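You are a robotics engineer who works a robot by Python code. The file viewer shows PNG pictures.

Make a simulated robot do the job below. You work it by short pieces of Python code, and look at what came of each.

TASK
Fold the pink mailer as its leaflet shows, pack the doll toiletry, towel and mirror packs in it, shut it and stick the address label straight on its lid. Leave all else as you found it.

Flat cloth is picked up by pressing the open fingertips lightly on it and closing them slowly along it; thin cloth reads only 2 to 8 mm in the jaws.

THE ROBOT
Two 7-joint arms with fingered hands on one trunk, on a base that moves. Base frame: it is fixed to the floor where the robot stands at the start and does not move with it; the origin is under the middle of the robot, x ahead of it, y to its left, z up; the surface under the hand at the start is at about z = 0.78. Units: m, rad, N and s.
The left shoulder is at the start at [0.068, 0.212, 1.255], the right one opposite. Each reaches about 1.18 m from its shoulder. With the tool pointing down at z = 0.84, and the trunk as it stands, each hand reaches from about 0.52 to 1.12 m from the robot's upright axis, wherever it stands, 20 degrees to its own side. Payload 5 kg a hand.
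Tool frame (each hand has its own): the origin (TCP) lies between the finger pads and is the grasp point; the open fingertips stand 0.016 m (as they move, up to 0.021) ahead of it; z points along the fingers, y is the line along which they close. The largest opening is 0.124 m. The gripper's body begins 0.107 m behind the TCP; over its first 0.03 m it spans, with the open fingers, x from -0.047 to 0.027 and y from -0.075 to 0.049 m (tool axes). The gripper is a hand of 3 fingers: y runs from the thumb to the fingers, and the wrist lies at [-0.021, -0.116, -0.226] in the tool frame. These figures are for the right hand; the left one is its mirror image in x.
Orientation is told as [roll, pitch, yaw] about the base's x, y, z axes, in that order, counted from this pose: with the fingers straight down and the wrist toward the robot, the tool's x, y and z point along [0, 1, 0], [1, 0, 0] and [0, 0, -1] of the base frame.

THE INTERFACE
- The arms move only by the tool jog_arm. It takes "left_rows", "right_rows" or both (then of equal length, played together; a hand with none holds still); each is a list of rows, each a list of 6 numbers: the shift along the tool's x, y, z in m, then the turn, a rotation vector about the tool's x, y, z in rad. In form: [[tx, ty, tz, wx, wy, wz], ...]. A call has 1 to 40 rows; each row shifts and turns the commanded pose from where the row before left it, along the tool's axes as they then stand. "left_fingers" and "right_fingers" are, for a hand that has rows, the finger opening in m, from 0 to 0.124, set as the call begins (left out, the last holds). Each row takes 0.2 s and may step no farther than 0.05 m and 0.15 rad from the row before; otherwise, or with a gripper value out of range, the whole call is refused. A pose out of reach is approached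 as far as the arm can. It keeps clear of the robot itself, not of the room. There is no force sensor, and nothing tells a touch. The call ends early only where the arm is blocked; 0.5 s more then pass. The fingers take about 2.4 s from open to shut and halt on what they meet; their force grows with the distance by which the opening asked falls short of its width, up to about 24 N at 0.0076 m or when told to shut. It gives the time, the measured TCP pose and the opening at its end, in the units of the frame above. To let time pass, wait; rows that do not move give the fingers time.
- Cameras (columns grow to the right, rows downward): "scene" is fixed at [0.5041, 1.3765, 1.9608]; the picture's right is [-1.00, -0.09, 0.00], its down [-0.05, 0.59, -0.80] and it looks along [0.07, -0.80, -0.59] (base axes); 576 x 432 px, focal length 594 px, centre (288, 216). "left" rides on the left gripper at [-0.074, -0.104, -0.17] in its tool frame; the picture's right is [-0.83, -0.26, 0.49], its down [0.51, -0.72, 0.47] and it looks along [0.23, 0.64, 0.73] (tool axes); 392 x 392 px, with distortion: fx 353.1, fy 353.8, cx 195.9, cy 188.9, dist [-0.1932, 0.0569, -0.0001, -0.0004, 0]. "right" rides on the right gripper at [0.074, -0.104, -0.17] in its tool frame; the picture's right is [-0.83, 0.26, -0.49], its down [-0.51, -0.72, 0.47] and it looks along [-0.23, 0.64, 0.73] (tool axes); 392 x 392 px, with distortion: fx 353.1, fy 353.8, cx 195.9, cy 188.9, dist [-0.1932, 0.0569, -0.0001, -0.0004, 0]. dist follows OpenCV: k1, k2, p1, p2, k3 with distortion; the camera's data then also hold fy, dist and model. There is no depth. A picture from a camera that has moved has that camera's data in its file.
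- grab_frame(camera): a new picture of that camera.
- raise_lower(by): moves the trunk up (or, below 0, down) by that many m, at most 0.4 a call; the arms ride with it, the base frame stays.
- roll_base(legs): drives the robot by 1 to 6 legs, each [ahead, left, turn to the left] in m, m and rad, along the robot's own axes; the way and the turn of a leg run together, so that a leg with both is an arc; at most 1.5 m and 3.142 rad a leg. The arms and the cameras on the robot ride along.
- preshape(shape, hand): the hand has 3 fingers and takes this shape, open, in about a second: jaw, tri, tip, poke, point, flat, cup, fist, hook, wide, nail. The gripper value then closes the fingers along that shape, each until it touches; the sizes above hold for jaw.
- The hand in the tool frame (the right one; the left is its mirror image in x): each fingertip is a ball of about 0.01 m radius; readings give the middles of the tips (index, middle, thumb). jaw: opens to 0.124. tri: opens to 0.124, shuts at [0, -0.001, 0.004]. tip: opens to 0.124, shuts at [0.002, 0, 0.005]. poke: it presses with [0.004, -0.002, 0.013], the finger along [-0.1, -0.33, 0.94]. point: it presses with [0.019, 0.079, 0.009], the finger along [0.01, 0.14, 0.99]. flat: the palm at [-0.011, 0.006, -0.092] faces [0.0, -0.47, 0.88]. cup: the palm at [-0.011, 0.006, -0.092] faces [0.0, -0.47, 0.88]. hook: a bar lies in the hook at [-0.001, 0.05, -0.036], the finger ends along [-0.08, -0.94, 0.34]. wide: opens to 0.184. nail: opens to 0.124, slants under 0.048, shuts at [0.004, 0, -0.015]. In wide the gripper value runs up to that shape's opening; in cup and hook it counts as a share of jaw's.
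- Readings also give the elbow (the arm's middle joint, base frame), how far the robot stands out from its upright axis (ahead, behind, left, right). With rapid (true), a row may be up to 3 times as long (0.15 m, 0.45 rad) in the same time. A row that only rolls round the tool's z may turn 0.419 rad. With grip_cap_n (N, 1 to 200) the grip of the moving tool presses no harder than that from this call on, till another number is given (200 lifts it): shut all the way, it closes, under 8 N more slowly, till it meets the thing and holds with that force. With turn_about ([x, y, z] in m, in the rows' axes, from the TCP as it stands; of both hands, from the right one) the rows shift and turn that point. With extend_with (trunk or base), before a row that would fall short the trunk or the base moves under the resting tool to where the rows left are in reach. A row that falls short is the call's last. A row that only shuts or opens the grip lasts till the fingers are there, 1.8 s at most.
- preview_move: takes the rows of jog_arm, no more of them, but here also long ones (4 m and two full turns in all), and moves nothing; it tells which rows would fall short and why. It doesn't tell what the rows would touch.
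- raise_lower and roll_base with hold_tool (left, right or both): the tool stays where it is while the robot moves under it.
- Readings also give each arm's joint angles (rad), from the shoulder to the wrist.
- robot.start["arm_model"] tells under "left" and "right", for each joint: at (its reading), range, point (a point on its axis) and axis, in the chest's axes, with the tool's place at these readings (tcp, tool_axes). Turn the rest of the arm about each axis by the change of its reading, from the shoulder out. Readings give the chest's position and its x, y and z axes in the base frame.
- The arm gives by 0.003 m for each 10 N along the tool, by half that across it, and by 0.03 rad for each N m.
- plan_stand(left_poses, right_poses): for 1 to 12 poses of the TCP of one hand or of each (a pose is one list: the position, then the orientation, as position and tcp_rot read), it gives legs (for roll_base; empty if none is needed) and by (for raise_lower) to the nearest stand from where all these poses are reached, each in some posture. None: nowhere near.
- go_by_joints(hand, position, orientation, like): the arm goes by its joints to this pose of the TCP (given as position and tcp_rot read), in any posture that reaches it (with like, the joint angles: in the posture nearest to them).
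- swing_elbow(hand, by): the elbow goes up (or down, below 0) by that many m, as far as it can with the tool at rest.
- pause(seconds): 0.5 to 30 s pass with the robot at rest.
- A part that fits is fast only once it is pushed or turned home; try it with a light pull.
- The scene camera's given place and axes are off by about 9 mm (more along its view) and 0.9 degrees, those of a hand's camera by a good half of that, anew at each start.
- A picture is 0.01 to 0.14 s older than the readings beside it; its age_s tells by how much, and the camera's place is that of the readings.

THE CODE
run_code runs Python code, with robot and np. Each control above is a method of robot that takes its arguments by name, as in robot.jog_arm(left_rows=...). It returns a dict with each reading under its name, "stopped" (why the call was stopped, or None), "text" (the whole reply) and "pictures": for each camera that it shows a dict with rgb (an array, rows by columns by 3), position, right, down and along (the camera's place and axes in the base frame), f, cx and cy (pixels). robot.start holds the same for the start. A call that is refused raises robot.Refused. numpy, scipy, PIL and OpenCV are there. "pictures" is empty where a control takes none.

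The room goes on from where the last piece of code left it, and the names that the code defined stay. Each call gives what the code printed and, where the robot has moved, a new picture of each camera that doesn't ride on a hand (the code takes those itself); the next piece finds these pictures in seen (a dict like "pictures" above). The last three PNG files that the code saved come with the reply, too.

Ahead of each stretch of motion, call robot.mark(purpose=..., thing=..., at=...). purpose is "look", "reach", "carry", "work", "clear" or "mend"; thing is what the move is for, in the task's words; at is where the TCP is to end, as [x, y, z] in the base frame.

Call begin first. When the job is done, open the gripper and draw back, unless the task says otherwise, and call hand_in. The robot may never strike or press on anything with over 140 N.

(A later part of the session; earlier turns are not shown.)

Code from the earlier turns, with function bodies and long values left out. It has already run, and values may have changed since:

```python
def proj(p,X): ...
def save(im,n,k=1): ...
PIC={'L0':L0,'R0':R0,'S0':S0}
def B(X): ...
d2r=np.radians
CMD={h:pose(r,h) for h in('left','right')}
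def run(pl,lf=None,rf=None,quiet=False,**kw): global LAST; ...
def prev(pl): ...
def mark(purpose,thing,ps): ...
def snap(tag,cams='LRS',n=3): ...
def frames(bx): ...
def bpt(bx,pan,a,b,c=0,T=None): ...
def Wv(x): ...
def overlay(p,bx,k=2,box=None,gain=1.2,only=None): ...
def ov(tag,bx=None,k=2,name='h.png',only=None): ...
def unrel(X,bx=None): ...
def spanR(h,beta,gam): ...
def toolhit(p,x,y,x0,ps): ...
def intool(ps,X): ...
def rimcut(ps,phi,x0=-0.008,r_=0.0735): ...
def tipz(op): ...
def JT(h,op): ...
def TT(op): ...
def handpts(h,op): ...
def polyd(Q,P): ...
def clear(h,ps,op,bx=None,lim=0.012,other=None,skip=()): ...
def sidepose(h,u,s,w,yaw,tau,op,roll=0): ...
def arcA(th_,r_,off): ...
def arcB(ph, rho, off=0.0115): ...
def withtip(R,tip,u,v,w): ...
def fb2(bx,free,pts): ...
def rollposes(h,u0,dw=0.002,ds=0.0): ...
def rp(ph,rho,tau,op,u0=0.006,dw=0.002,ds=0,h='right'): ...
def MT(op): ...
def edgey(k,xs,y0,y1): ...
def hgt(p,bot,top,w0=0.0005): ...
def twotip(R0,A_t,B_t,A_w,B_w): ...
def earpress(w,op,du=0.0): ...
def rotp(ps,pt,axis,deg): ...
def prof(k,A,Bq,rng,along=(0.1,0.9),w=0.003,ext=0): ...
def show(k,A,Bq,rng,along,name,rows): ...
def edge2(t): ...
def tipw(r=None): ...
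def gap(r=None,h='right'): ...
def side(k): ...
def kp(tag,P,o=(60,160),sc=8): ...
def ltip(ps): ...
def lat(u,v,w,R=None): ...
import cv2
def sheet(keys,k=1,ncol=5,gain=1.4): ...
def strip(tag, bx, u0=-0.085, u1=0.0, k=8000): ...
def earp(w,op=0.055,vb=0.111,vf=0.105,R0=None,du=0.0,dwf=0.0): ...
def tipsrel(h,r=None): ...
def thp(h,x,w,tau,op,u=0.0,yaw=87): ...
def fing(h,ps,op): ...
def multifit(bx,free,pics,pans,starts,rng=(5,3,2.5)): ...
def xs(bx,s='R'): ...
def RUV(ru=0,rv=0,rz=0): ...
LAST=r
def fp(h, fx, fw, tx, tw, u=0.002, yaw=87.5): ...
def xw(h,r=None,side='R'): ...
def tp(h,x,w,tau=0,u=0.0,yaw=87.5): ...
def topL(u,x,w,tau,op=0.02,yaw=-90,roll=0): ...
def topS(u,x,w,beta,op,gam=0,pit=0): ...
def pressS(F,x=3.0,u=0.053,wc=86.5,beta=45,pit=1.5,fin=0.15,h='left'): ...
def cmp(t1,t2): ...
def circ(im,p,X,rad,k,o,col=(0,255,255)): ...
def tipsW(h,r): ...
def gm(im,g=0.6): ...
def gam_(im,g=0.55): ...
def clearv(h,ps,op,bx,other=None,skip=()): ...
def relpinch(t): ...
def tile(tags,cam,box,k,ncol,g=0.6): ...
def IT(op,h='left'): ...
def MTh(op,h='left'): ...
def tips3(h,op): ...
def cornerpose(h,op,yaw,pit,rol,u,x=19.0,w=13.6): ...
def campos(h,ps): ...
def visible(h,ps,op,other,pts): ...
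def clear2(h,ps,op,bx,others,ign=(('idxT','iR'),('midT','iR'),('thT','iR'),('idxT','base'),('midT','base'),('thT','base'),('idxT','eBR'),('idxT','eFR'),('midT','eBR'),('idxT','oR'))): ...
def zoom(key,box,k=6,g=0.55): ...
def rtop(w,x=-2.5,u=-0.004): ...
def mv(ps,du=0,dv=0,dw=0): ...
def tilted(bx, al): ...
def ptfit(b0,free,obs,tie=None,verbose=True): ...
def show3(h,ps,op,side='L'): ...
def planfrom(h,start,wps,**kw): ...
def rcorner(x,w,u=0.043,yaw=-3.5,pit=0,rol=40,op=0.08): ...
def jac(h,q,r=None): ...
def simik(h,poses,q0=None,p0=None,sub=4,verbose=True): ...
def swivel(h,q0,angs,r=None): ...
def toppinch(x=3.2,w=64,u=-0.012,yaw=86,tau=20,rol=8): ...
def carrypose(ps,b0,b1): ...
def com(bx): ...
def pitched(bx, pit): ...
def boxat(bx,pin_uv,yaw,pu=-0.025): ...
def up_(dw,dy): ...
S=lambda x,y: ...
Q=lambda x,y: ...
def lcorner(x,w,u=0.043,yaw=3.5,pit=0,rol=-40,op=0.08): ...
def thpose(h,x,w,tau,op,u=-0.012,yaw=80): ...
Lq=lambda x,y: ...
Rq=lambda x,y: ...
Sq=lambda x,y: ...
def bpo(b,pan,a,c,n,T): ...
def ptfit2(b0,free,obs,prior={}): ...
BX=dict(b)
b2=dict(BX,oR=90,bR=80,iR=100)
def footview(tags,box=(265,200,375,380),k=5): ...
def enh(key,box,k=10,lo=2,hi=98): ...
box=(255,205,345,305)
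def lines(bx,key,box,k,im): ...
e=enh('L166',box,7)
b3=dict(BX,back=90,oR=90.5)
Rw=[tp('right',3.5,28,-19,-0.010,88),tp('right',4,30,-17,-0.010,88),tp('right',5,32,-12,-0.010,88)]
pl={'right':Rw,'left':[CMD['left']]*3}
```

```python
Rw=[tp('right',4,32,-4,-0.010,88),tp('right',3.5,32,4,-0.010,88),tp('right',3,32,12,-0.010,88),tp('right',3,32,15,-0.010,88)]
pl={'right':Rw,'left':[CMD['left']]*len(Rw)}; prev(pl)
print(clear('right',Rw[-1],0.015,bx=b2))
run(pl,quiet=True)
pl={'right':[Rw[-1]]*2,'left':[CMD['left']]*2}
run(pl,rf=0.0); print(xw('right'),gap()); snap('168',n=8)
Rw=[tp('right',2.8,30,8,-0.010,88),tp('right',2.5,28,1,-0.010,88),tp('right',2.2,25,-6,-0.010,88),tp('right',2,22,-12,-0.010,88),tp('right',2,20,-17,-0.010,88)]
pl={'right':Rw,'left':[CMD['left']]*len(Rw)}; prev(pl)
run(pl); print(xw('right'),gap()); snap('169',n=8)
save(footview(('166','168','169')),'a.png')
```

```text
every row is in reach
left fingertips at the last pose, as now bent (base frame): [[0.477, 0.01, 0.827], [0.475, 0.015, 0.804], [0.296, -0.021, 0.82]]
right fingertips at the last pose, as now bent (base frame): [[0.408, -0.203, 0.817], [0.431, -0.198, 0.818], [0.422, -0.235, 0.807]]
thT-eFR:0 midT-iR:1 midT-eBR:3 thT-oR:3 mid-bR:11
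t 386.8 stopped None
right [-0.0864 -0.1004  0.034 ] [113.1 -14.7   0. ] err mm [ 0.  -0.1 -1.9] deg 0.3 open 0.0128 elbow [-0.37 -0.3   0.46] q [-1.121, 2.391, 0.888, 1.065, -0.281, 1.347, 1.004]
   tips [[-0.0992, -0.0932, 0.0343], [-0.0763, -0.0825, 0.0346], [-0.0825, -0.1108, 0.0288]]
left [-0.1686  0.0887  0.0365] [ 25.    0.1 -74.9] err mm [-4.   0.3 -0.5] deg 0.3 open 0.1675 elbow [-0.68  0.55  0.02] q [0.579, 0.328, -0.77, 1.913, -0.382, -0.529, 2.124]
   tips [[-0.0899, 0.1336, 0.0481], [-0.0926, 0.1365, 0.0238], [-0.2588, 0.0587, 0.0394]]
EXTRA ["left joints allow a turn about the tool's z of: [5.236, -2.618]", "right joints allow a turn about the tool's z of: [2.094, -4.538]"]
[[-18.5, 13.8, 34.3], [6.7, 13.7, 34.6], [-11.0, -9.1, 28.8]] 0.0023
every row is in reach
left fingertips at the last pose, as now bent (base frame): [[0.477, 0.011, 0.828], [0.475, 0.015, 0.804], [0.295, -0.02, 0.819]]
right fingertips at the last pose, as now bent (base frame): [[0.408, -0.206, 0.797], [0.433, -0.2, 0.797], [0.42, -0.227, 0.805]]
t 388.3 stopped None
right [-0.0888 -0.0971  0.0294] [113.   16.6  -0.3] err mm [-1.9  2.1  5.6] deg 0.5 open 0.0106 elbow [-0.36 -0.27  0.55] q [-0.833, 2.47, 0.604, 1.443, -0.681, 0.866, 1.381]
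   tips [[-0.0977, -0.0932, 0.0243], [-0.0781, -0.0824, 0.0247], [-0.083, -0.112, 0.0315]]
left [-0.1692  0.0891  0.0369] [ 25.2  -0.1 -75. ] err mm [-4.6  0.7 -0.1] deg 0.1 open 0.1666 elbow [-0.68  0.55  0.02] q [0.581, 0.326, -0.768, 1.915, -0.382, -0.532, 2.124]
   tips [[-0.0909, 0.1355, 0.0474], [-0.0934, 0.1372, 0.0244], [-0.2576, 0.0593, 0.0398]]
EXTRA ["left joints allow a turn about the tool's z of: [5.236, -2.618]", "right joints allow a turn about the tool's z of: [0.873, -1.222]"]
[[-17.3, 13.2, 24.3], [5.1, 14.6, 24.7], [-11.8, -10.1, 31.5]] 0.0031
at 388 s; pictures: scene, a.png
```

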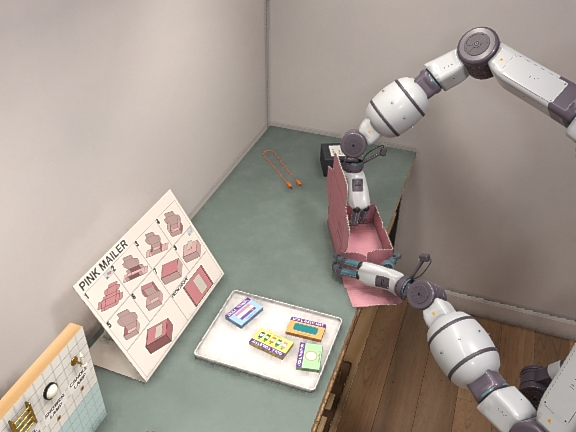

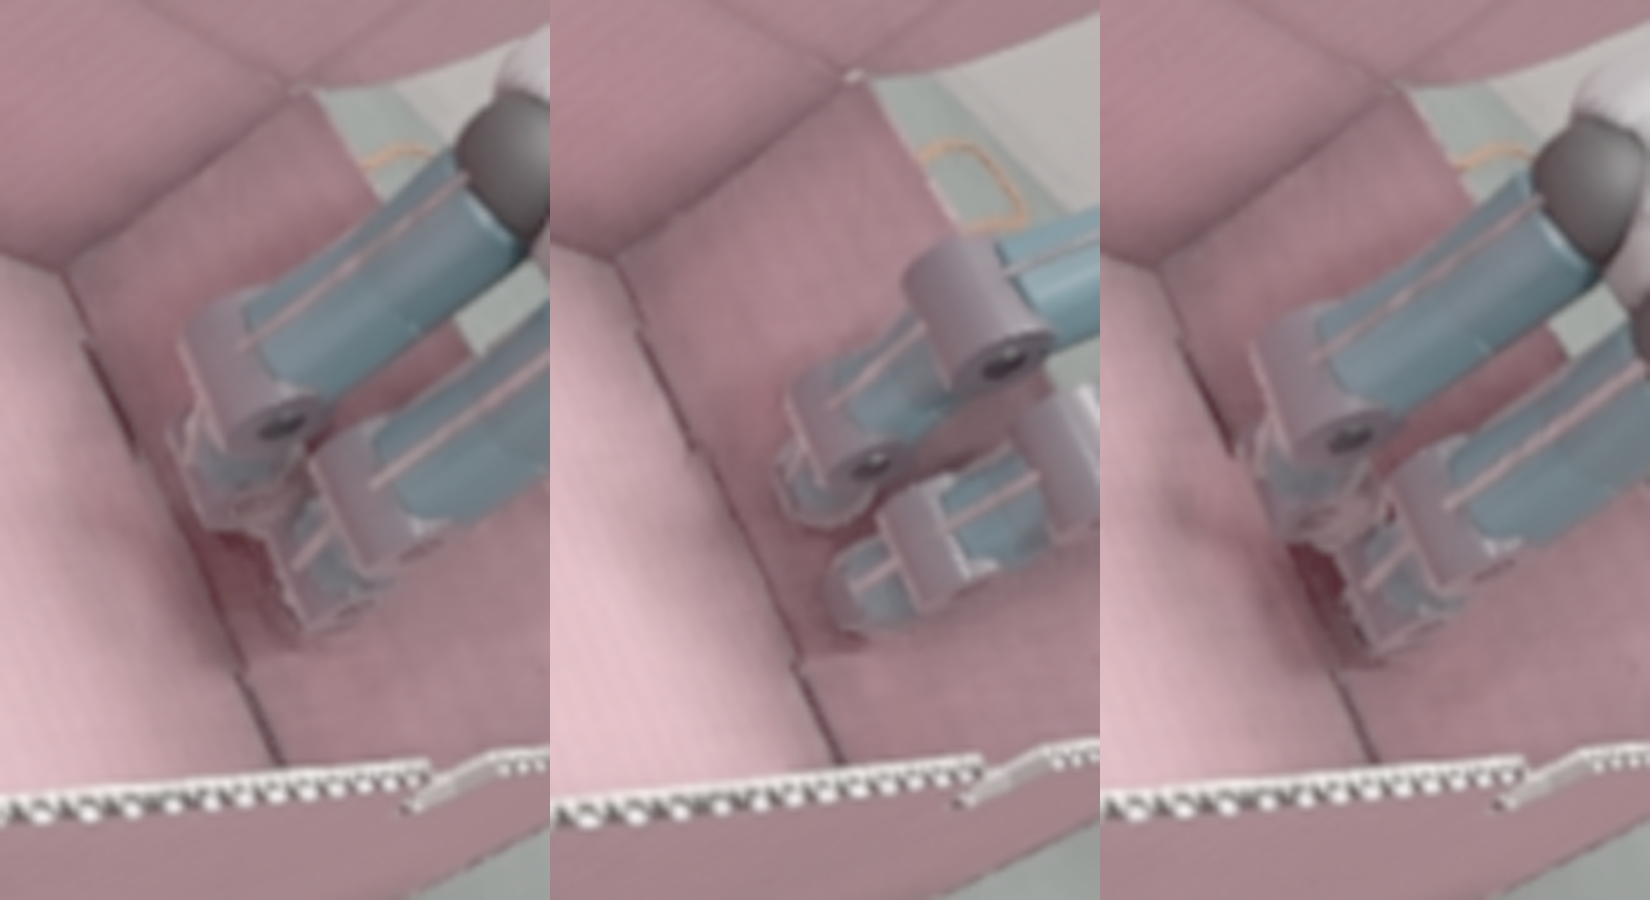

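```python
def enh2(key,box,k=10,a=35,b_=125):
    im=PIC[key]['rgb'][box[1]:box[3],box[0]:box[2]].astype(np.float32).mean(2)
    a,b_=np.percentile(im,[0.5,97]); im=np.clip((im-a)/(b_-a),0,1)**0.7
    im=cv2.resize(im,None,fx=k,fy=k,interpolation=cv2.INTER_CUBIC); return np.repeat((np.clip(im,0,1)*255).astype(np.uint8)[...,None],3,2)
save(np.vstack([np.hstack([enh2('L'+t,bx_,12) for t in ('167','166','168','169')]) for bx_ in ((266,245,302,298),(298,315,334,360))]),'a.png')
```

```text
at 388 s; pictures: a.png
```

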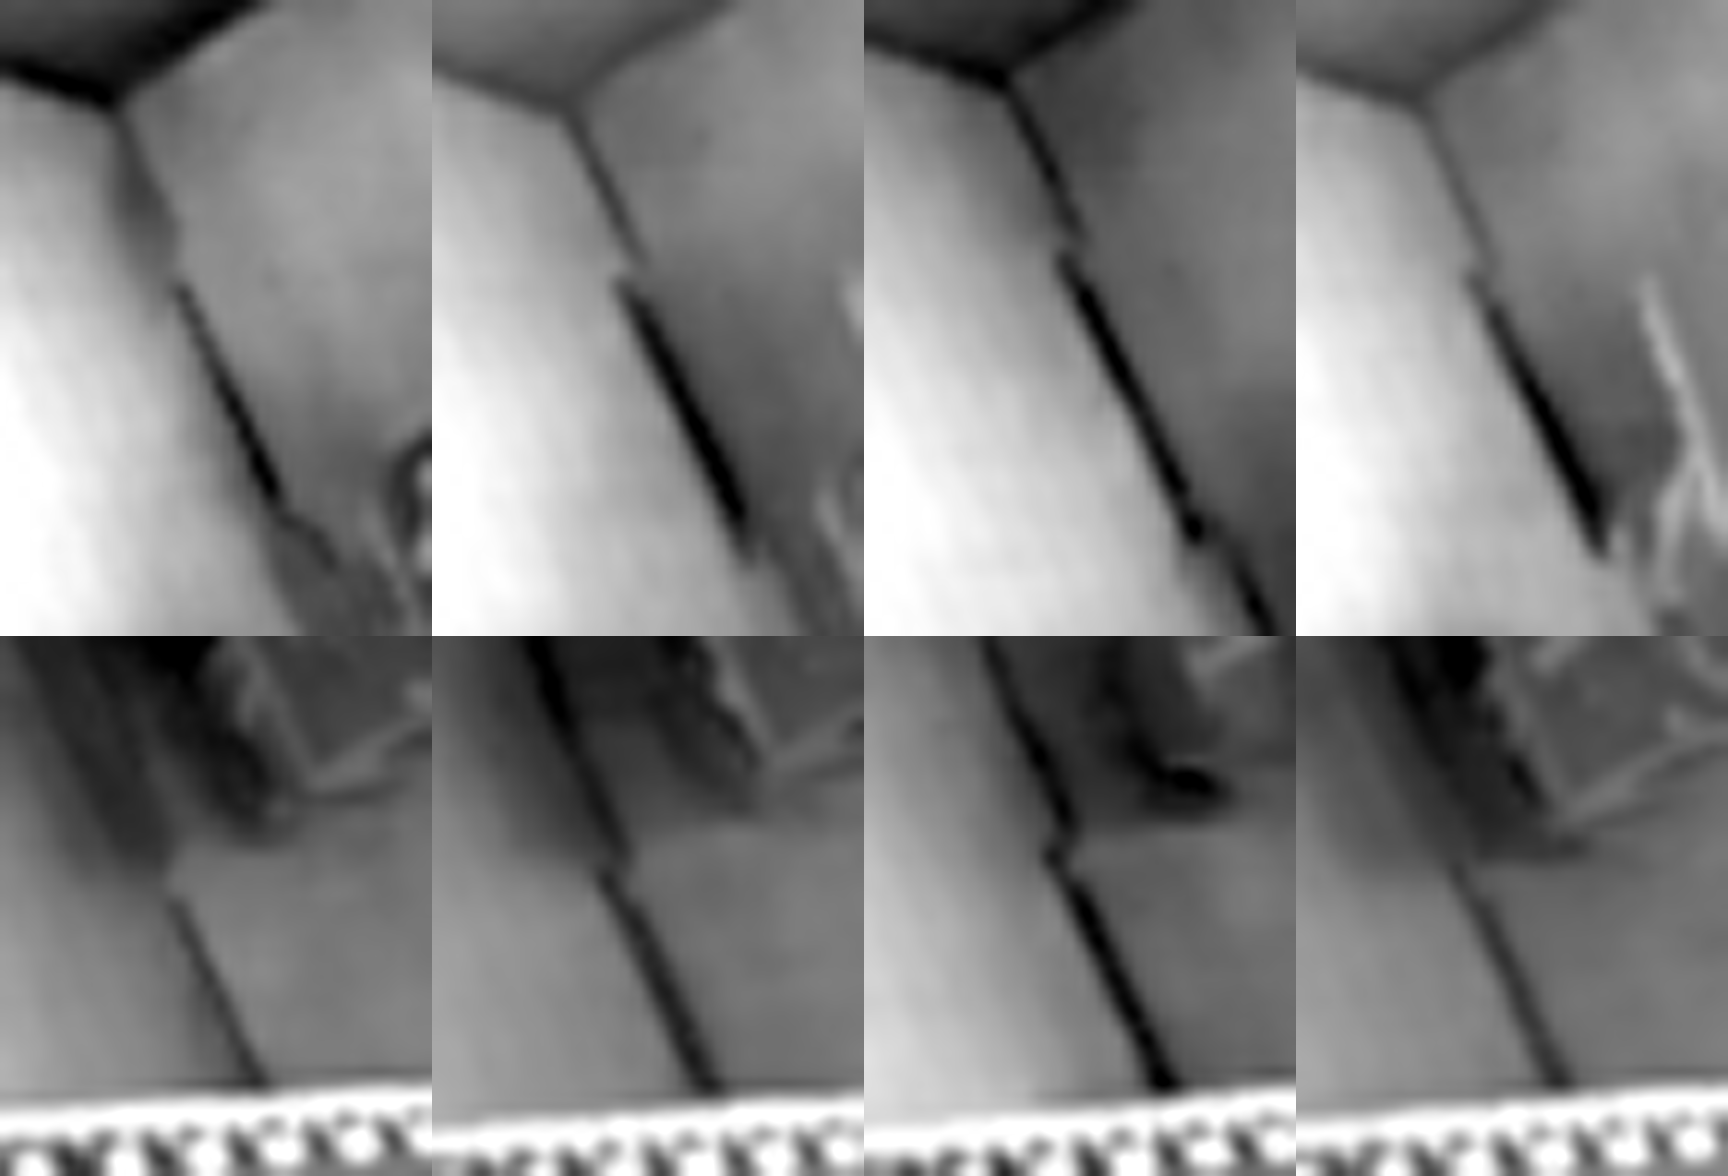

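```python
p=tp('right',3,20,-17,-0.010,88)
pl={'right':[p]*2,'left':[CMD['left']]*2}
run(pl,rf=0.024); print(xw('right'),gap()); snap('170',n=8)
save(np.vstack([np.hstack([enh2('L'+t,bx_,12) for t in ('167','168','169','170')]) for bx_ in ((266,245,302,298),(298,315,334,360))]),'a.png')
save(footview(('167','169','170')),'b.png')
```

```text
t 389.2 stopped None
right [-0.0887 -0.0959  0.0226] [113.   16.9  -0.2] err mm [-1.4  2.3 -1.2] deg 0.2 open 0.0171 elbow [-0.36 -0.27  0.55] q [-0.836, 2.475, 0.6, 1.445, -0.686, 0.855, 1.386]
   tips [[-0.1002, -0.0902, 0.0169], [-0.0787, -0.0784, 0.0162], [-0.0807, -0.1141, 0.0258]]
left [-0.1668  0.0872  0.0356] [ 25.3  -0.2 -74.9] err mm [-2.2 -1.2 -1.4] deg 0.2 open 0.166 elbow [-0.68  0.55  0.02] q [0.581, 0.323, -0.768, 1.916, -0.386, -0.536, 2.122]
   tips [[-0.0889, 0.1317, 0.0466], [-0.091, 0.1355, 0.0233], [-0.2552, 0.0562, 0.0392]]
EXTRA ["left joints allow a turn about the tool's z of: [5.236, -2.618]", "right joints allow a turn about the tool's z of: [0.873, -1.222]"]
[[-18.2, 17.0, 16.9], [6.3, 18.5, 16.2], [-10.7, -12.9, 25.8]] 0.0099
at 390 s; pictures: scene, a.png, b.png
```

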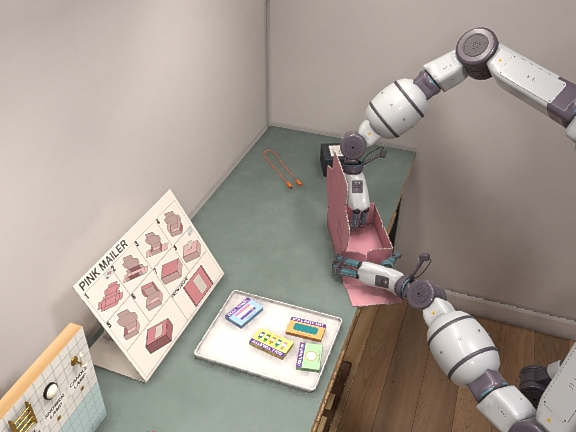

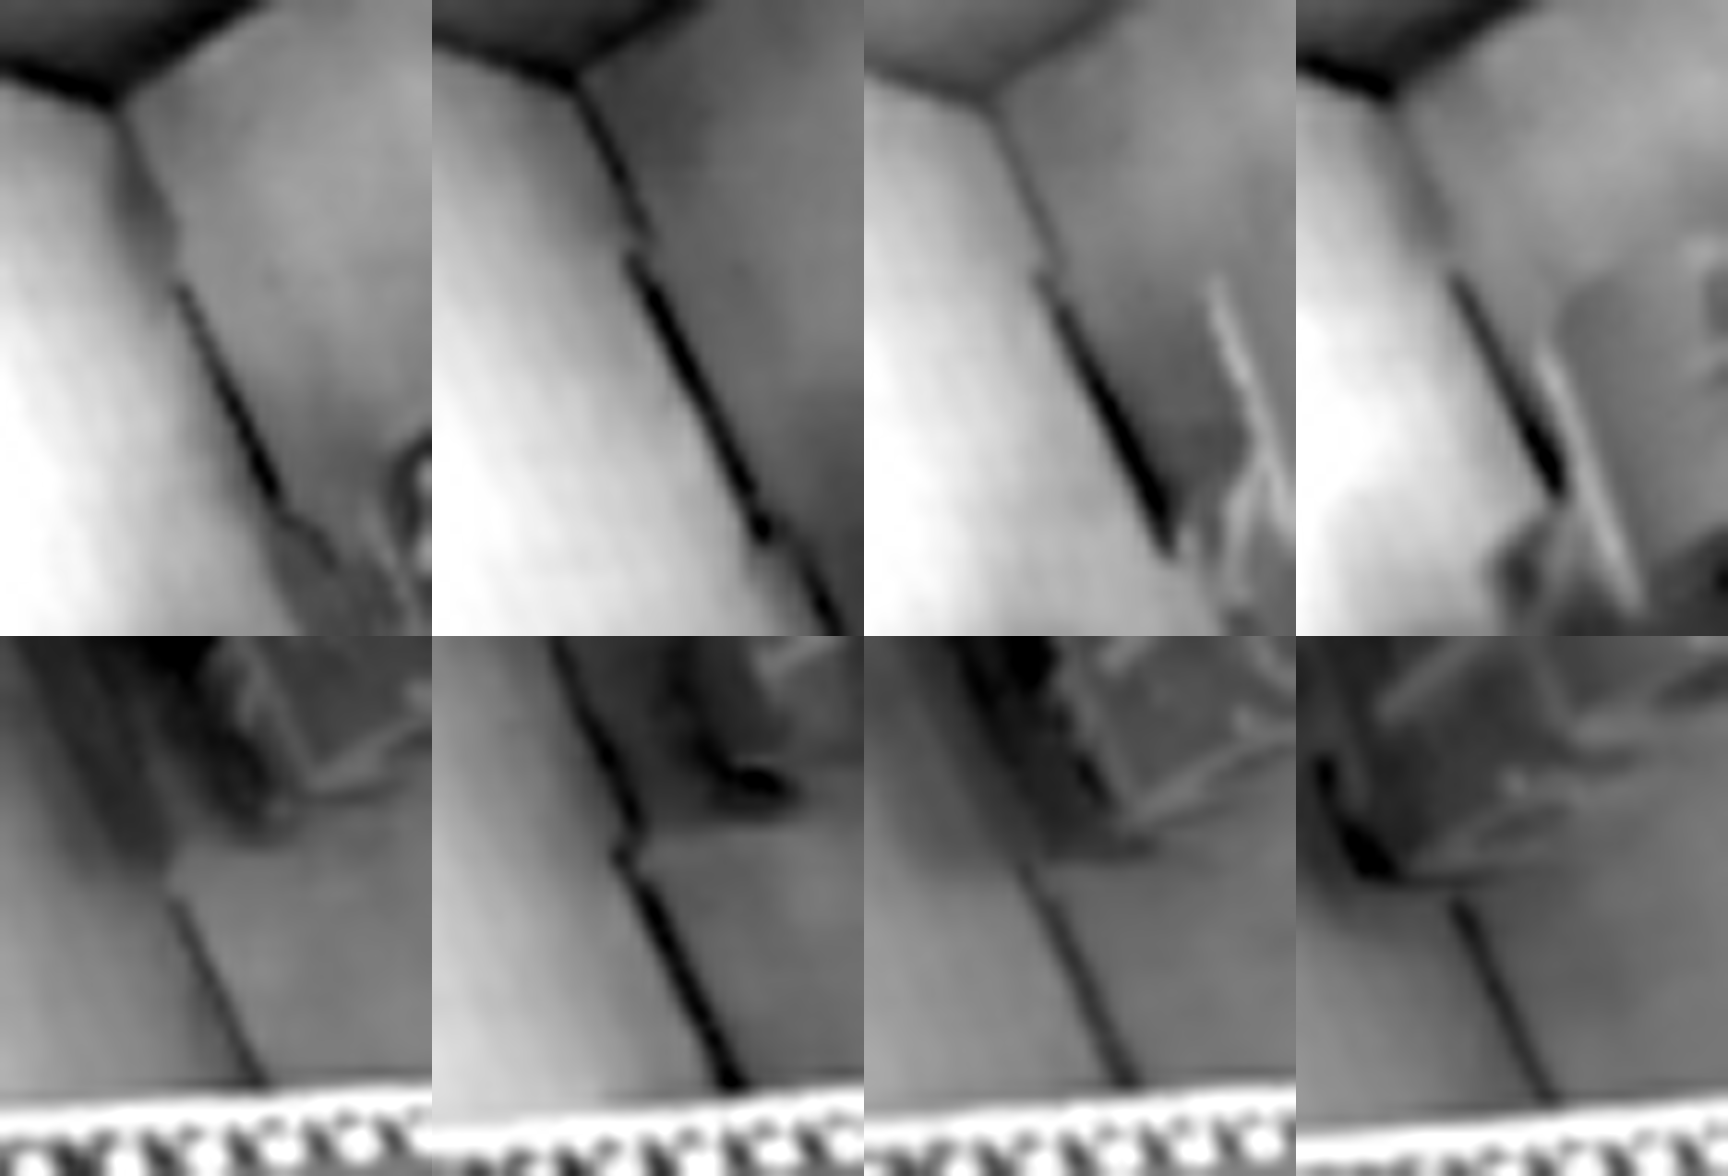

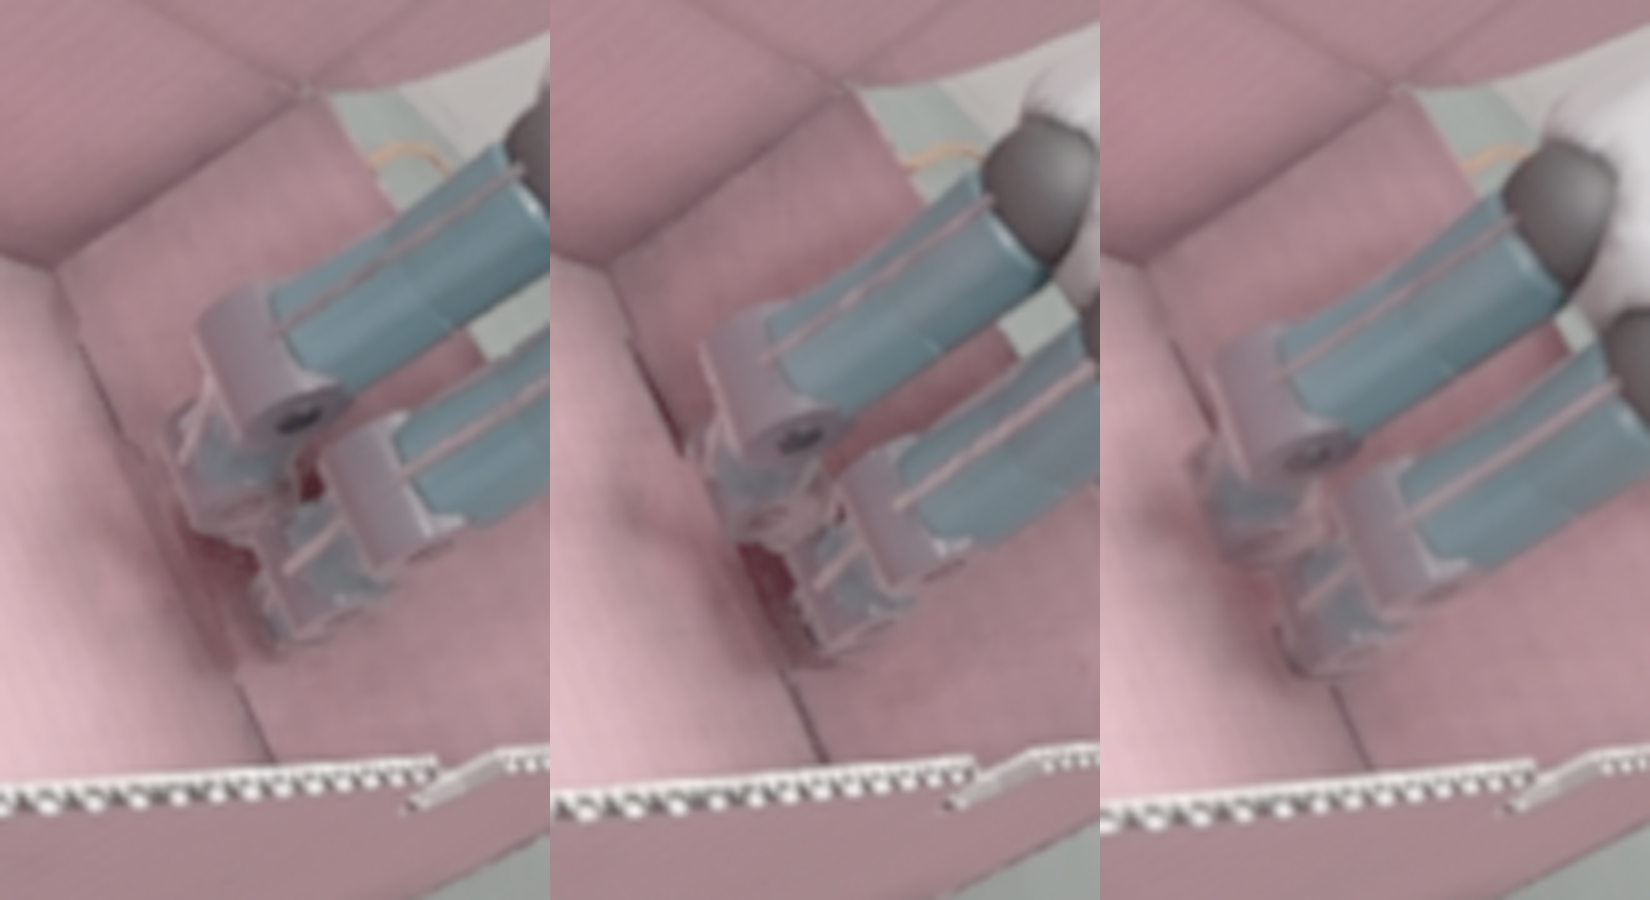

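```python
b2=dict(BX,oR=90,bR=70,iR=108)
def fop(fx,fw,tx,tw): return np.hypot(fx-tx,fw-tw)/1000-0.021
print(robot.start['arm_model']['right'].keys() if isinstance(robot.start['arm_model']['right'],dict) else '')
print([j['range'] for j in robot.start['arm_model']['right']['joints']] if 'joints' in robot.start['arm_model']['right'] else robot.start['arm_model']['right'])
for yaw in (88,80):
  for g in ((19,35,3,87),(19,42,2,87),(19,50,1,86)):
    p=fp('right',*g,u=-0.02,yaw=yaw); op=fop(*g)
    print(yaw,g,round(op,3),round(np.degrees(np.arctan2(g[1]-g[3],g[0]-g[2]))),show3('right',p,op,'R'),clear('right',p,op,bx=b2,other=(CMD['left'],0.166)))
P=[fp('right',20,35,20-60*np.cos(d2r(a)),35+60*np.sin(d2r(a)),u=-0.02,yaw=88) for a in range(20,80,7)]
q=simik('right',P)
```

```text
dict_keys(['at', 'range', 'point', 'axis', 'slides', 'tcp', 'tool_axes'])
{'at': [0.20787, 0.84875, 0.64333, 2.16037, 1.00636, -1.52018, 0.08796], 'range': [[-1.15192, 2.96706], [-0.40143, 2.56563], [-2.56563, 2.56563], [0.03491, 2.51327], [-2.86234, 2.86234], [-2.00713, 2.00713], [-3.00197, 3.00197]], 'point': [[0.02, -0.128, 0.0], [0.02, -0.2117, 0.0], [0.0396, -0.3195, -0.0928], [0.11, -0.585, -0.2876], [0.1982, -0.6029, -0.1729], [0.3476, -0.5766, 0.0862], [0.3966, -0.5766, 0.0612]], 'axis': [[0.0, -1.0, 0.0], [-0.9785, 0.0, -0.2064], [0.1364, -0.7505, -0.6466], [-0.7108, -0.5288, 0.4638], [0.4977, 0.0878, 0.8629], [0.0397, -0.9961, 0.0784], [0.8905, -0.0004, -0.455]], 'slides': [False, False, False, False, False, False, False], 'tcp': [0.5504, -0.5553, -0.0659], 'tool_axes': [[0.0003, 1.0, -0.0003], [0.8993, -0.0001, 0.4373], [0.4373, -0.0004, -0.8993]]}
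88 (19, 35, 3, 87) 0.033 -73 [[-29.0, 19.0, 36.0], [-4.0, 18.0, 36.0], [-20.0, 3.0, 87.0]] midT-iR:-2 thT-bR:-1 thT-oR:2 midT-eBR:4 idxT-eFR:9
88 (19, 42, 2, 87) 0.027 -69 [[-29.0, 19.0, 42.0], [-4.0, 18.0, 42.0], [-20.0, 2.0, 87.0]] midT-iR:-1 thT-bR:-0 thT-oR:1 midT-eBR:4 thT-eFR:8
88 (19, 50, 1, 86) 0.019 -63 [[-29.0, 19.0, 50.0], [-4.0, 18.0, 50.0], [-20.0, 1.0, 86.0]] midT-iR:-1 thT-bR:-1 thT-oR:0 midT-eBR:4 thT-eFR:7
80 (19, 35, 3, 87) 0.033 -73 [[-28.0, 20.0, 36.0], [-3.0, 15.0, 36.0], [-21.0, 4.0, 87.0]] wrist-tuck:-11 wrist-lid:-8 midT-iR:-4 thT-bR:-1 midT-eBR:1 thT-oR:2 wrist-wL:3 midT-eFR:8
80 (19, 42, 2, 87) 0.027 -69 [[-28.0, 20.0, 42.0], [-3.0, 15.0, 42.0], [-21.0, 3.0, 87.0]] wrist-tuck:-9 midT-iR:-4 thT-bR:-0 wrist-lid:0 midT-eBR:1 thT-oR:1 midT-eFR:8
80 (19, 50, 1, 86) 0.019 -63 [[-27.0, 20.0, 50.0], [-3.0, 15.0, 50.0], [-21.0, 2.0, 86.0]] wrist-tuck:-5 midT-iR:-4 thT-bR:-1 thT-oR:0 midT-eBR:1 thT-eFR:7
0 [113.  20.   0.] [-0.76  2.47  0.55  1.5  -0.73  0.85  1.43] dq 0.08 elbow [-0.37 -0.27  0.58] wrist [-0.06 -0.13  0.3 ]
1 [113.  27.   0.] [-0.73  2.51  0.52  1.56 -0.88  0.79  1.6 ] dq 0.17 elbow [-0.37 -0.26  0.6 ] wrist [-0.07 -0.1   0.3 ]
2 [113.  34.  -0.] [-0.72  2.53  0.53  1.62 -1.09  0.79  1.8 ] dq 0.21 elbow [-0.36 -0.25  0.6 ] wrist [-0.09 -0.07  0.31]
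3 [113.  41.  -0.] [-0.73  2.54  0.57  1.66 -1.31  0.84  2.01] dq 0.22 elbow [-0.36 -0.25  0.6 ] wrist [-0.1  -0.04  0.3 ]
4 [113.  48.   0.] [-0.77  2.55  0.63  1.7  -1.51  0.93  2.18] dq 0.2 elbow [-0.35 -0.24  0.59] wrist [-0.11 -0.01  0.3 ]
5 [113.  55.  -0.] [-0.82  2.55  0.7   1.73 -1.68  1.05  2.32] dq 0.17 elbow [-0.34 -0.24  0.57] wrist [-0.12  0.02  0.29]
6 [113.  62.   0.] [-0.88  2.55  0.78  1.74 -1.83  1.19  2.41] dq 0.15 elbow [-0.34 -0.24  0.54] wrist [-0.14  0.05  0.27]
7 [113.  69.   0.] [-0.97  2.55  0.86  1.75 -1.96  1.35  2.47] dq 0.16 elbow [-0.33 -0.23  0.51] wrist [-0.15  0.07  0.25]
8 [113.  76.  -0.] [-1.06  2.56  0.96  1.74 -2.1   1.51  2.51] dq 0.16 elbow [-0.33 -0.23  0.48] wrist [-0.16  0.1   0.23]
at 390 s; pictures: none, as the robot has not moved
```

```python
def g1(h,fx,fw,a,op,u=-0.022,yaw=90):
    d=op*1000+21; return fp(h,fx,fw,fx-d*np.cos(d2r(a)),fw+d*np.sin(d2r(a)),u=u,yaw=yaw)
seq=[(23,21,18,0.030,-0.011,88),(23.5,27,23,0.040,-0.013,88.5),(23.5,32,30,0.046,-0.015,89),(23.5,35,37,0.046,-0.017,89.5),(23.5,37,44,0.046,-0.019,90),(23.5,38,51,0.046,-0.02,90),(23.5,38,58,0.046,-0.021,90),(23.5,38,65,0.046,-0.022,90),(23.5,38,70,0.046,-0.022,90)]
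Rw=[g1('right',*s) for s in seq]
for p,s in zip(Rw,seq): print(show3('right',p,s[3],'R'),clear('right',p,s[3],bx=b2,other=(CMD['left'],0.166)))
pl={'right':Rw,'left':[CMD['left']]*len(Rw)}; r=prev(pl)
if 'every row' in r['text']:
    mark('reach','pink mailer right wall top',Rw[-1])
    run(pl,rf=0.046); print(xw('right'),gap()); snap('171',n=6); ov('171',b2,only=('oR','bR','iR','base'))
```

```text
[[-19.0, 22.0, 21.0], [6.0, 22.0, 21.0], [-12.0, -25.0, 37.0]] midT-iR:2 midT-eBR:5 idxT-base:7 idxT-table:10 th-eFR:10 midT-oR:10 th-bR:11
[[-21.0, 23.0, 27.0], [4.0, 22.0, 27.0], [-14.0, -32.0, 51.0]] midT-iR:3 midT-eBR:6 midT-oR:11
[[-24.0, 23.0, 32.0], [1.0, 22.0, 32.0], [-16.0, -34.0, 66.0]] midT-iR:3 midT-eBR:6 midT-oR:11
[[-26.0, 23.0, 35.0], [-1.0, 22.0, 35.0], [-17.0, -30.0, 76.0]] midT-iR:3 midT-eBR:7 midT-oR:11
[[-28.0, 23.0, 37.0], [-3.0, 23.0, 37.0], [-19.0, -24.0, 84.0]] midT-iR:3 midT-eBR:8 midT-oR:11
[[-29.0, 23.0, 38.0], [-4.0, 23.0, 38.0], [-20.0, -18.0, 90.0]] idxT-iR:3 midT-eBR:8 idxT-oR:11
[[-30.0, 23.0, 38.0], [-5.0, 23.0, 38.0], [-21.0, -12.0, 95.0]] idxT-iR:3 midT-eBR:9 idxT-oR:11
[[-31.0, 23.0, 38.0], [-6.0, 23.0, 38.0], [-22.0, -4.0, 99.0]] idxT-iR:3 midT-eBR:9 idxT-oR:11
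[[-31.0, 23.0, 38.0], [-6.0, 23.0, 38.0], [-22.0, 1.0, 101.0]] idxT-iR:4 midT-eBR:9 idxT-oR:11
every row is in reach
left fingertips at the last pose, as now bent (base frame): [[0.475, 0.01, 0.827], [0.475, 0.015, 0.804], [0.296, -0.021, 0.82]]
right fingertips at the last pose, as now bent (base frame): [[0.396, -0.202, 0.829], [0.419, -0.198, 0.828], [0.406, -0.216, 0.872]]
t 392.1 stopped None
right [-0.1015 -0.0903  0.0706] [114.2  68.5  -0.7] err mm [ 1.7  2.6 -0.2] deg 1.6 open 0.0447 elbow [-0.34 -0.23  0.53] q [-0.941, 2.553, 0.836, 1.775, -1.962, 1.321, 2.47]
   tips [[-0.1119, -0.0869, 0.0405], [-0.0896, -0.0766, 0.0252], [-0.0966, -0.1019, 0.0944]]
left [-0.1668  0.0871  0.0356] [ 25.4  -0.3 -74.9] err mm [-2.1 -1.3 -1.4] deg 0.4 open 0.1675 elbow [-0.68  0.55  0.03] q [0.578, 0.325, -0.771, 1.909, -0.401, -0.527, 2.136]
   tips [[-0.0867, 0.1346, 0.0466], [-0.089, 0.139, 0.0231], [-0.2574, 0.056, 0.0367]]
EXTRA ["left joints allow a turn about the tool's z of: [5.236, -2.618]", "right joints allow a turn about the tool's z of: [0.524, -0.349]"]
[[-27.3, 24.9, 40.5], [-2.9, 24.7, 25.2], [-19.9, 4.8, 94.4]] 0.0365
at 392 s; pictures: scene, h.png
```

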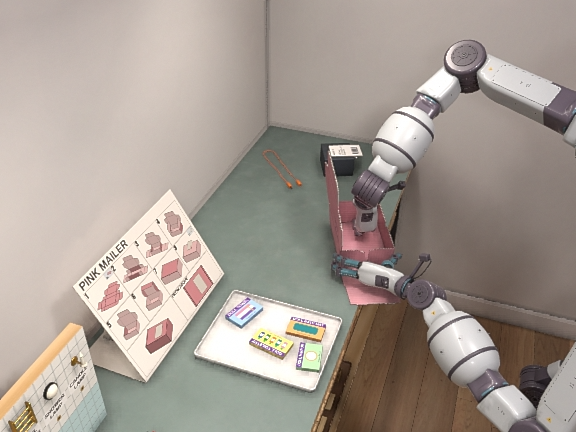

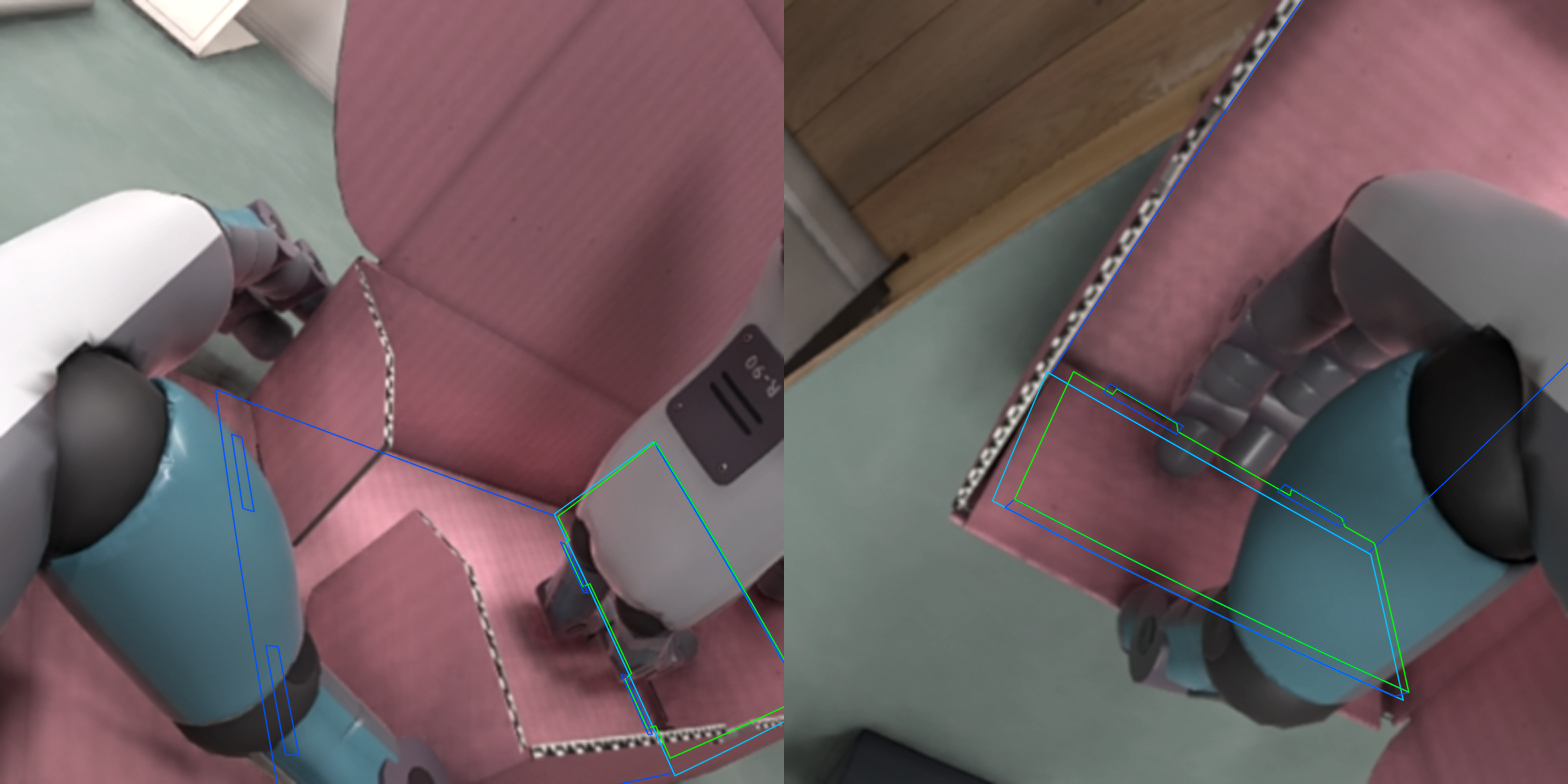

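```python
print(LAST['right_fingertips'])
snap('171',n=6)
save(np.hstack([zoom('L171',(0,0,392,392),2,0.55),zoom('R171',(0,0,392,392),2,0.55)]),'a.png')
save(np.hstack([zoom('S170',(305,140,415,320),5,0.7),zoom('S171',(305,140,415,320),5,0.7),overlay(PIC['S171'],b2,5,box=(305,140,415,320))]),'b.png')
save(np.hstack([zoom('R171',(70,160,210,300),6,0.5),zoom('L171',(252,252,392,392),6,0.5)]),'c.png')
```

```text
[[0.0081, 0.0307, 0.0041], [-0.0163, 0.045, 0.0098], [0.0003, -0.0268, 0.003]]
at 392 s; pictures: a.png, b.png, c.png
```

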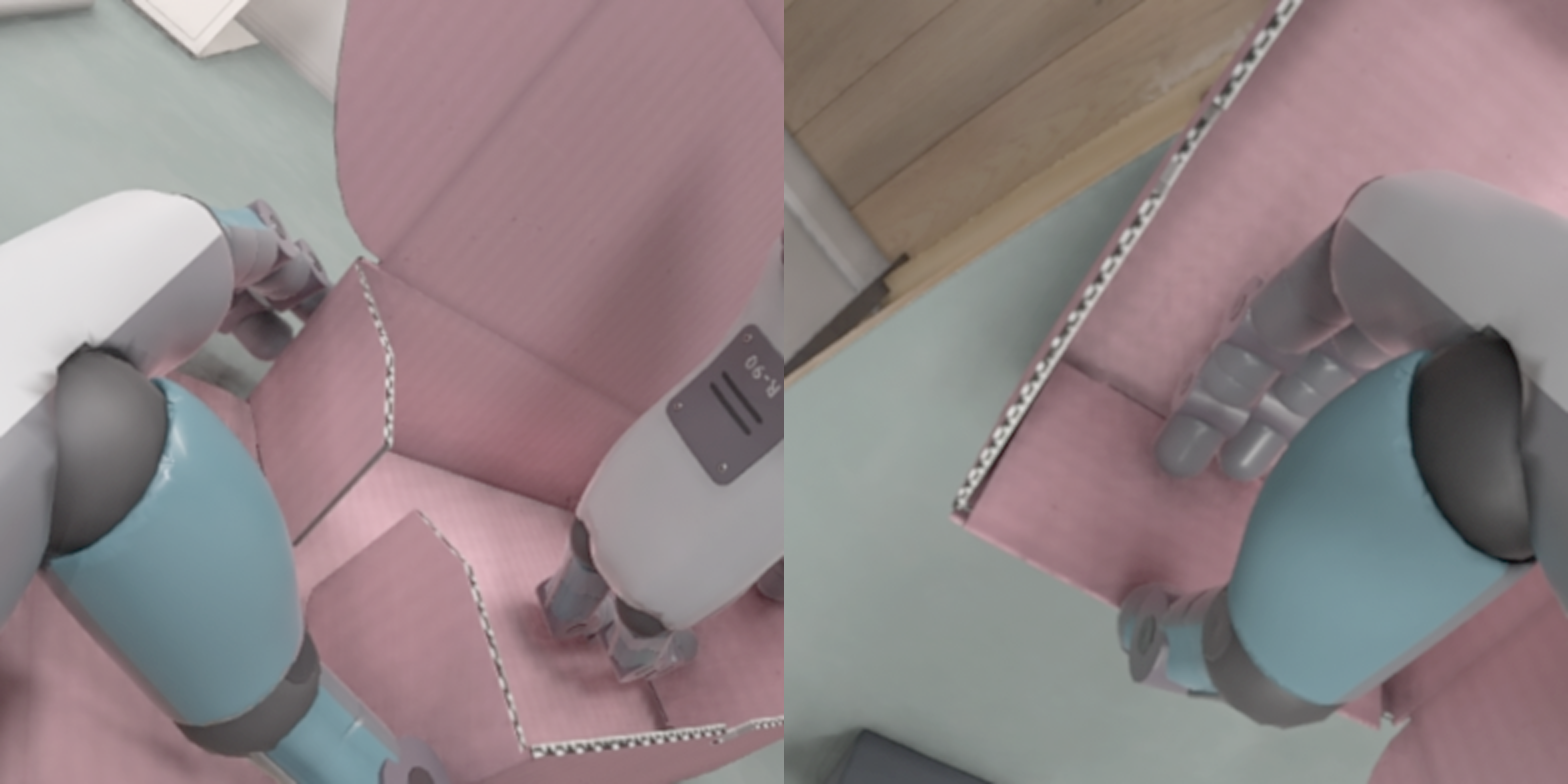

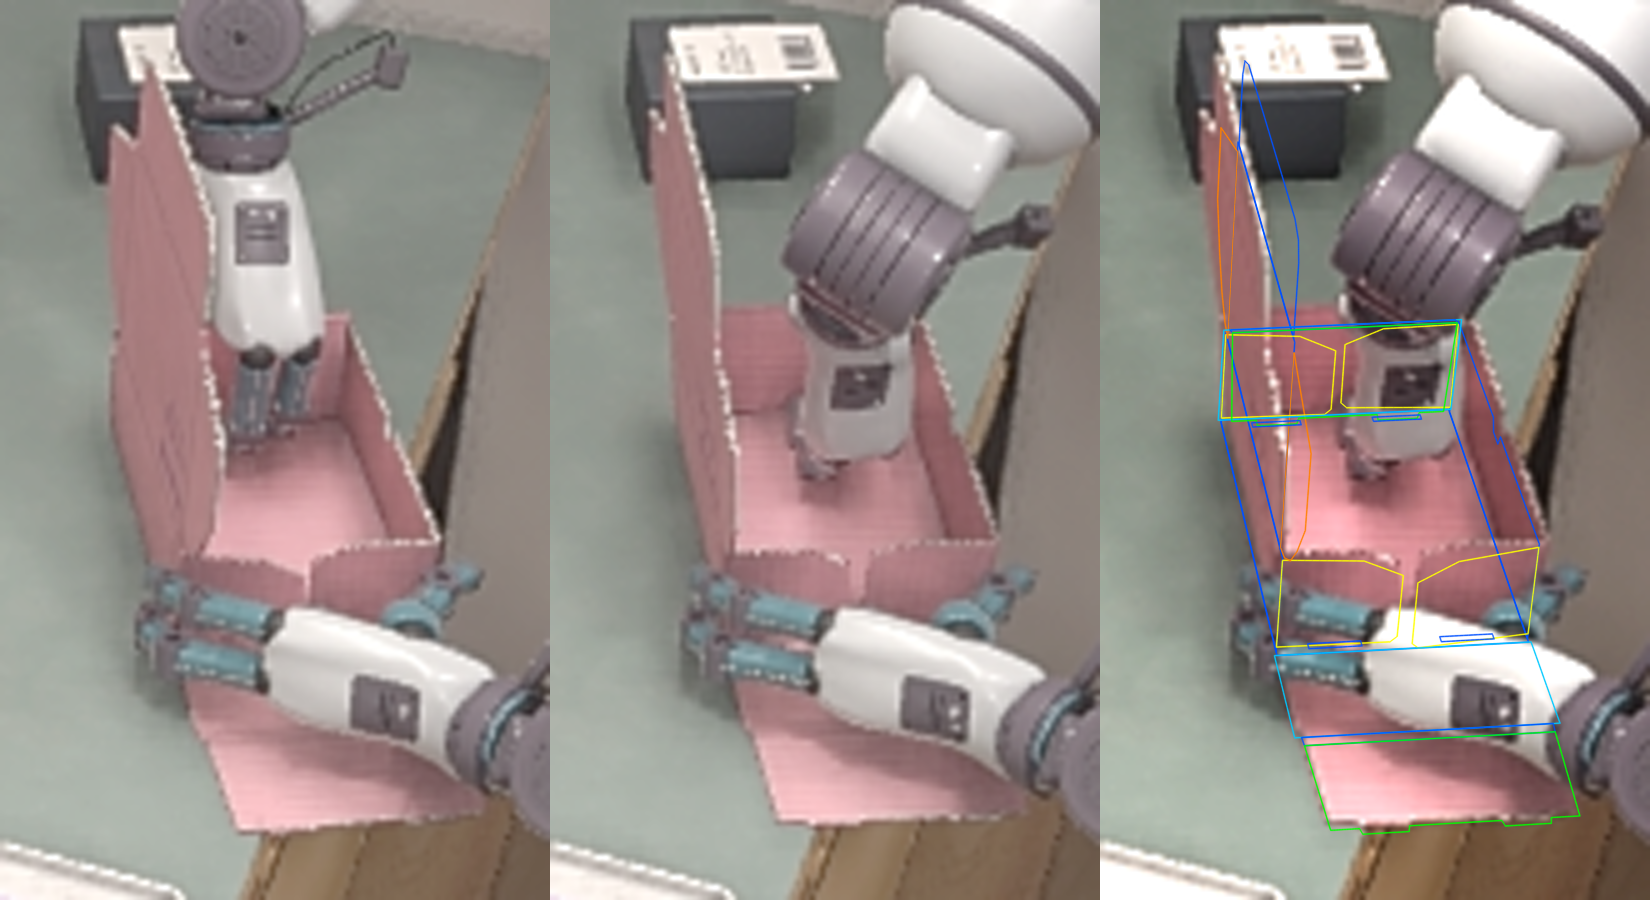

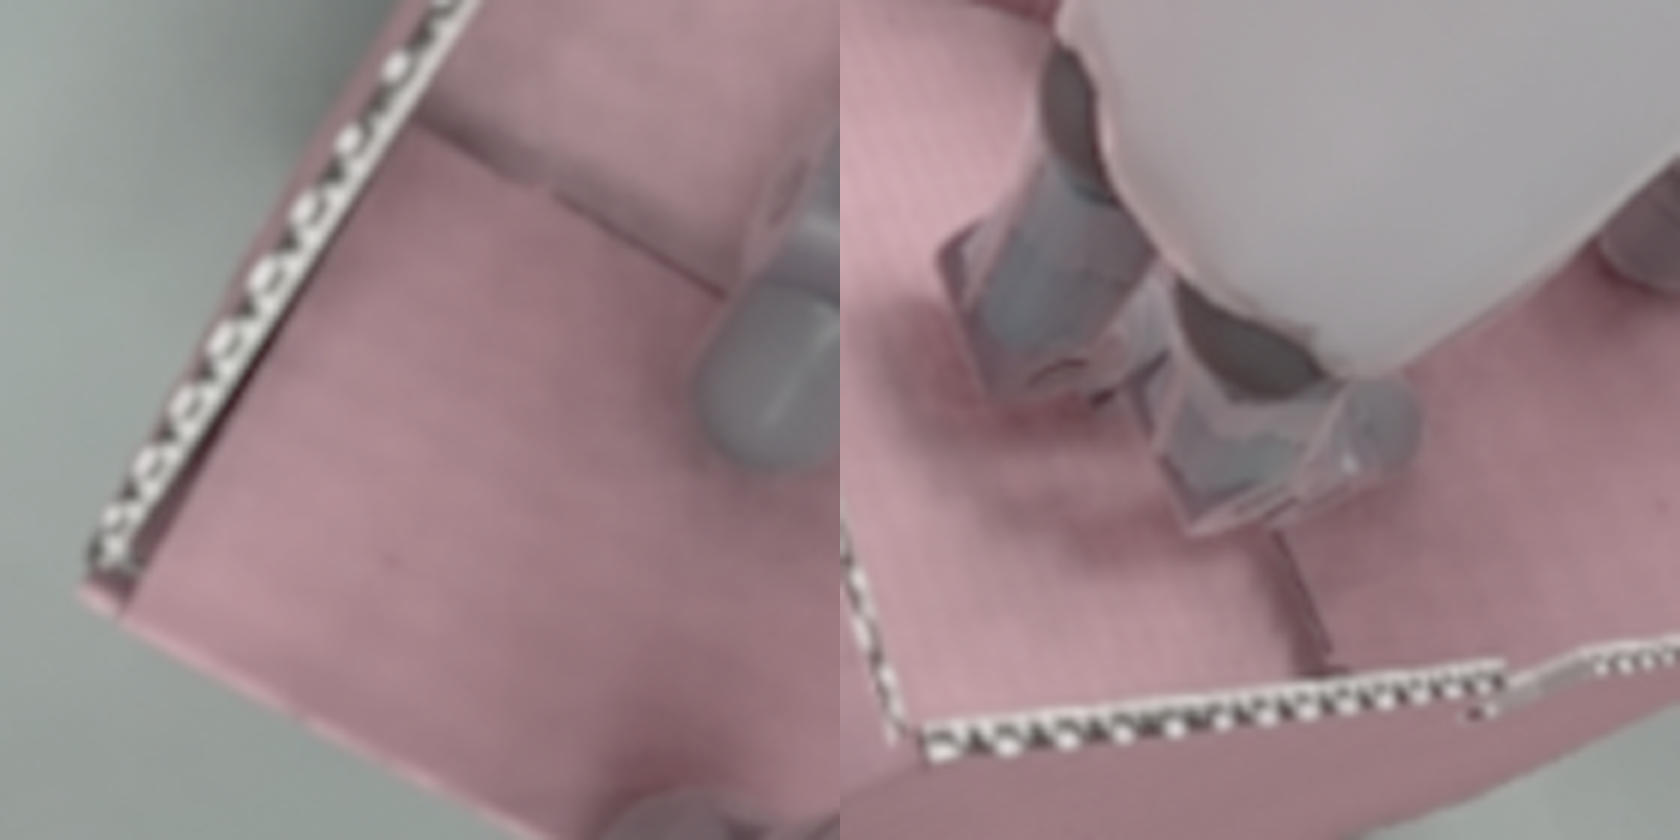

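```python
obs=[('R171','front',-0.1495,-0.113,0,(958-784)/2,505/2),('R171','oR',-0.0775,-0.1885,0,(954-784)/2,517/2),('R171','iR',-0.073,-0.19555,-0.0008,(967-784)/2,522/2),
('R171','iR',0.073,-0.19555,-0.0008,(1378-784)/2,727/2),('R171','back',0.1495,-0.113,0,(1388-784)/2,722/2),('R171','iR',-0.054,-0.26505,-0.0013,70+545/6,160+190/6),
('R171','front',-0.1495,-0.01,0,(1218-784)/2,103/2),
('L171','base',0.076,0.116,0,250/2,405/2),('L171','back',0.1495,0.113,0,360/2,258/2),('L171','front',-0.1495,0.113,0,532/2,752/2),('L171','front',-0.1495,0.01,0,724/2,731/2),('L171','iR',-0.054,-0.26505,-0.0013,252+(1345-840)/6,252+668/6)]
b=ptfit2(dict(BX,bR=50,iR=110),['u','v','yaw','roll','w','oR','bR','iR','front','back'],obs,prior={'w':(0,0.002),'bR':(45,10)})
BX=dict(b); print(xw('right'),xw('left',side='L'))
T=frames(b); 
for a,c in((0,-0.26955),(0,-0.19555)): X=unrel(bpt(b,'iR',a,c,T=T)); print('x,w',round(116+X[1]*1000,1),round(X[2]*1000,1))
ov('171',b,only=('oR','bR','iR','base','front','back'))
```

```text
{'u': np.float64(-0.1276), 'v': np.float64(-0.0008), 'yaw': np.float64(23.7651), 'roll': np.float64(-2.1868), 'w': np.float64(0.0035), 'oR': np.float64(87.6558), 'bR': np.float64(44.8104), 'iR': np.float64(119.6591), 'front': np.float64(87.8991), 'back': np.float64(87.2425)} [[-0.7, -0.9], [-0.7, -0.2], [1.6, 1.6], [0.2, -0.5], [1.4, -0.9], [-0.3, -0.6], [-20.3, 37.2], [-8.2, -1.5], [-0.6, 2.0], [-0.8, -2.0], [3.6, -0.1], [2.2, 1.2]]
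[[-20.3, 30.8, 40.5], [4.2, 31.2, 25.2], [-12.4, 10.9, 94.4]] [[92.0, 8.6, 46.6], [91.6, 3.7, 23.1], [-95.9, 11.8, 36.7]]
x,w 24.8 16.4
x,w 4.8 87.7
at 392 s; pictures: h.png
```

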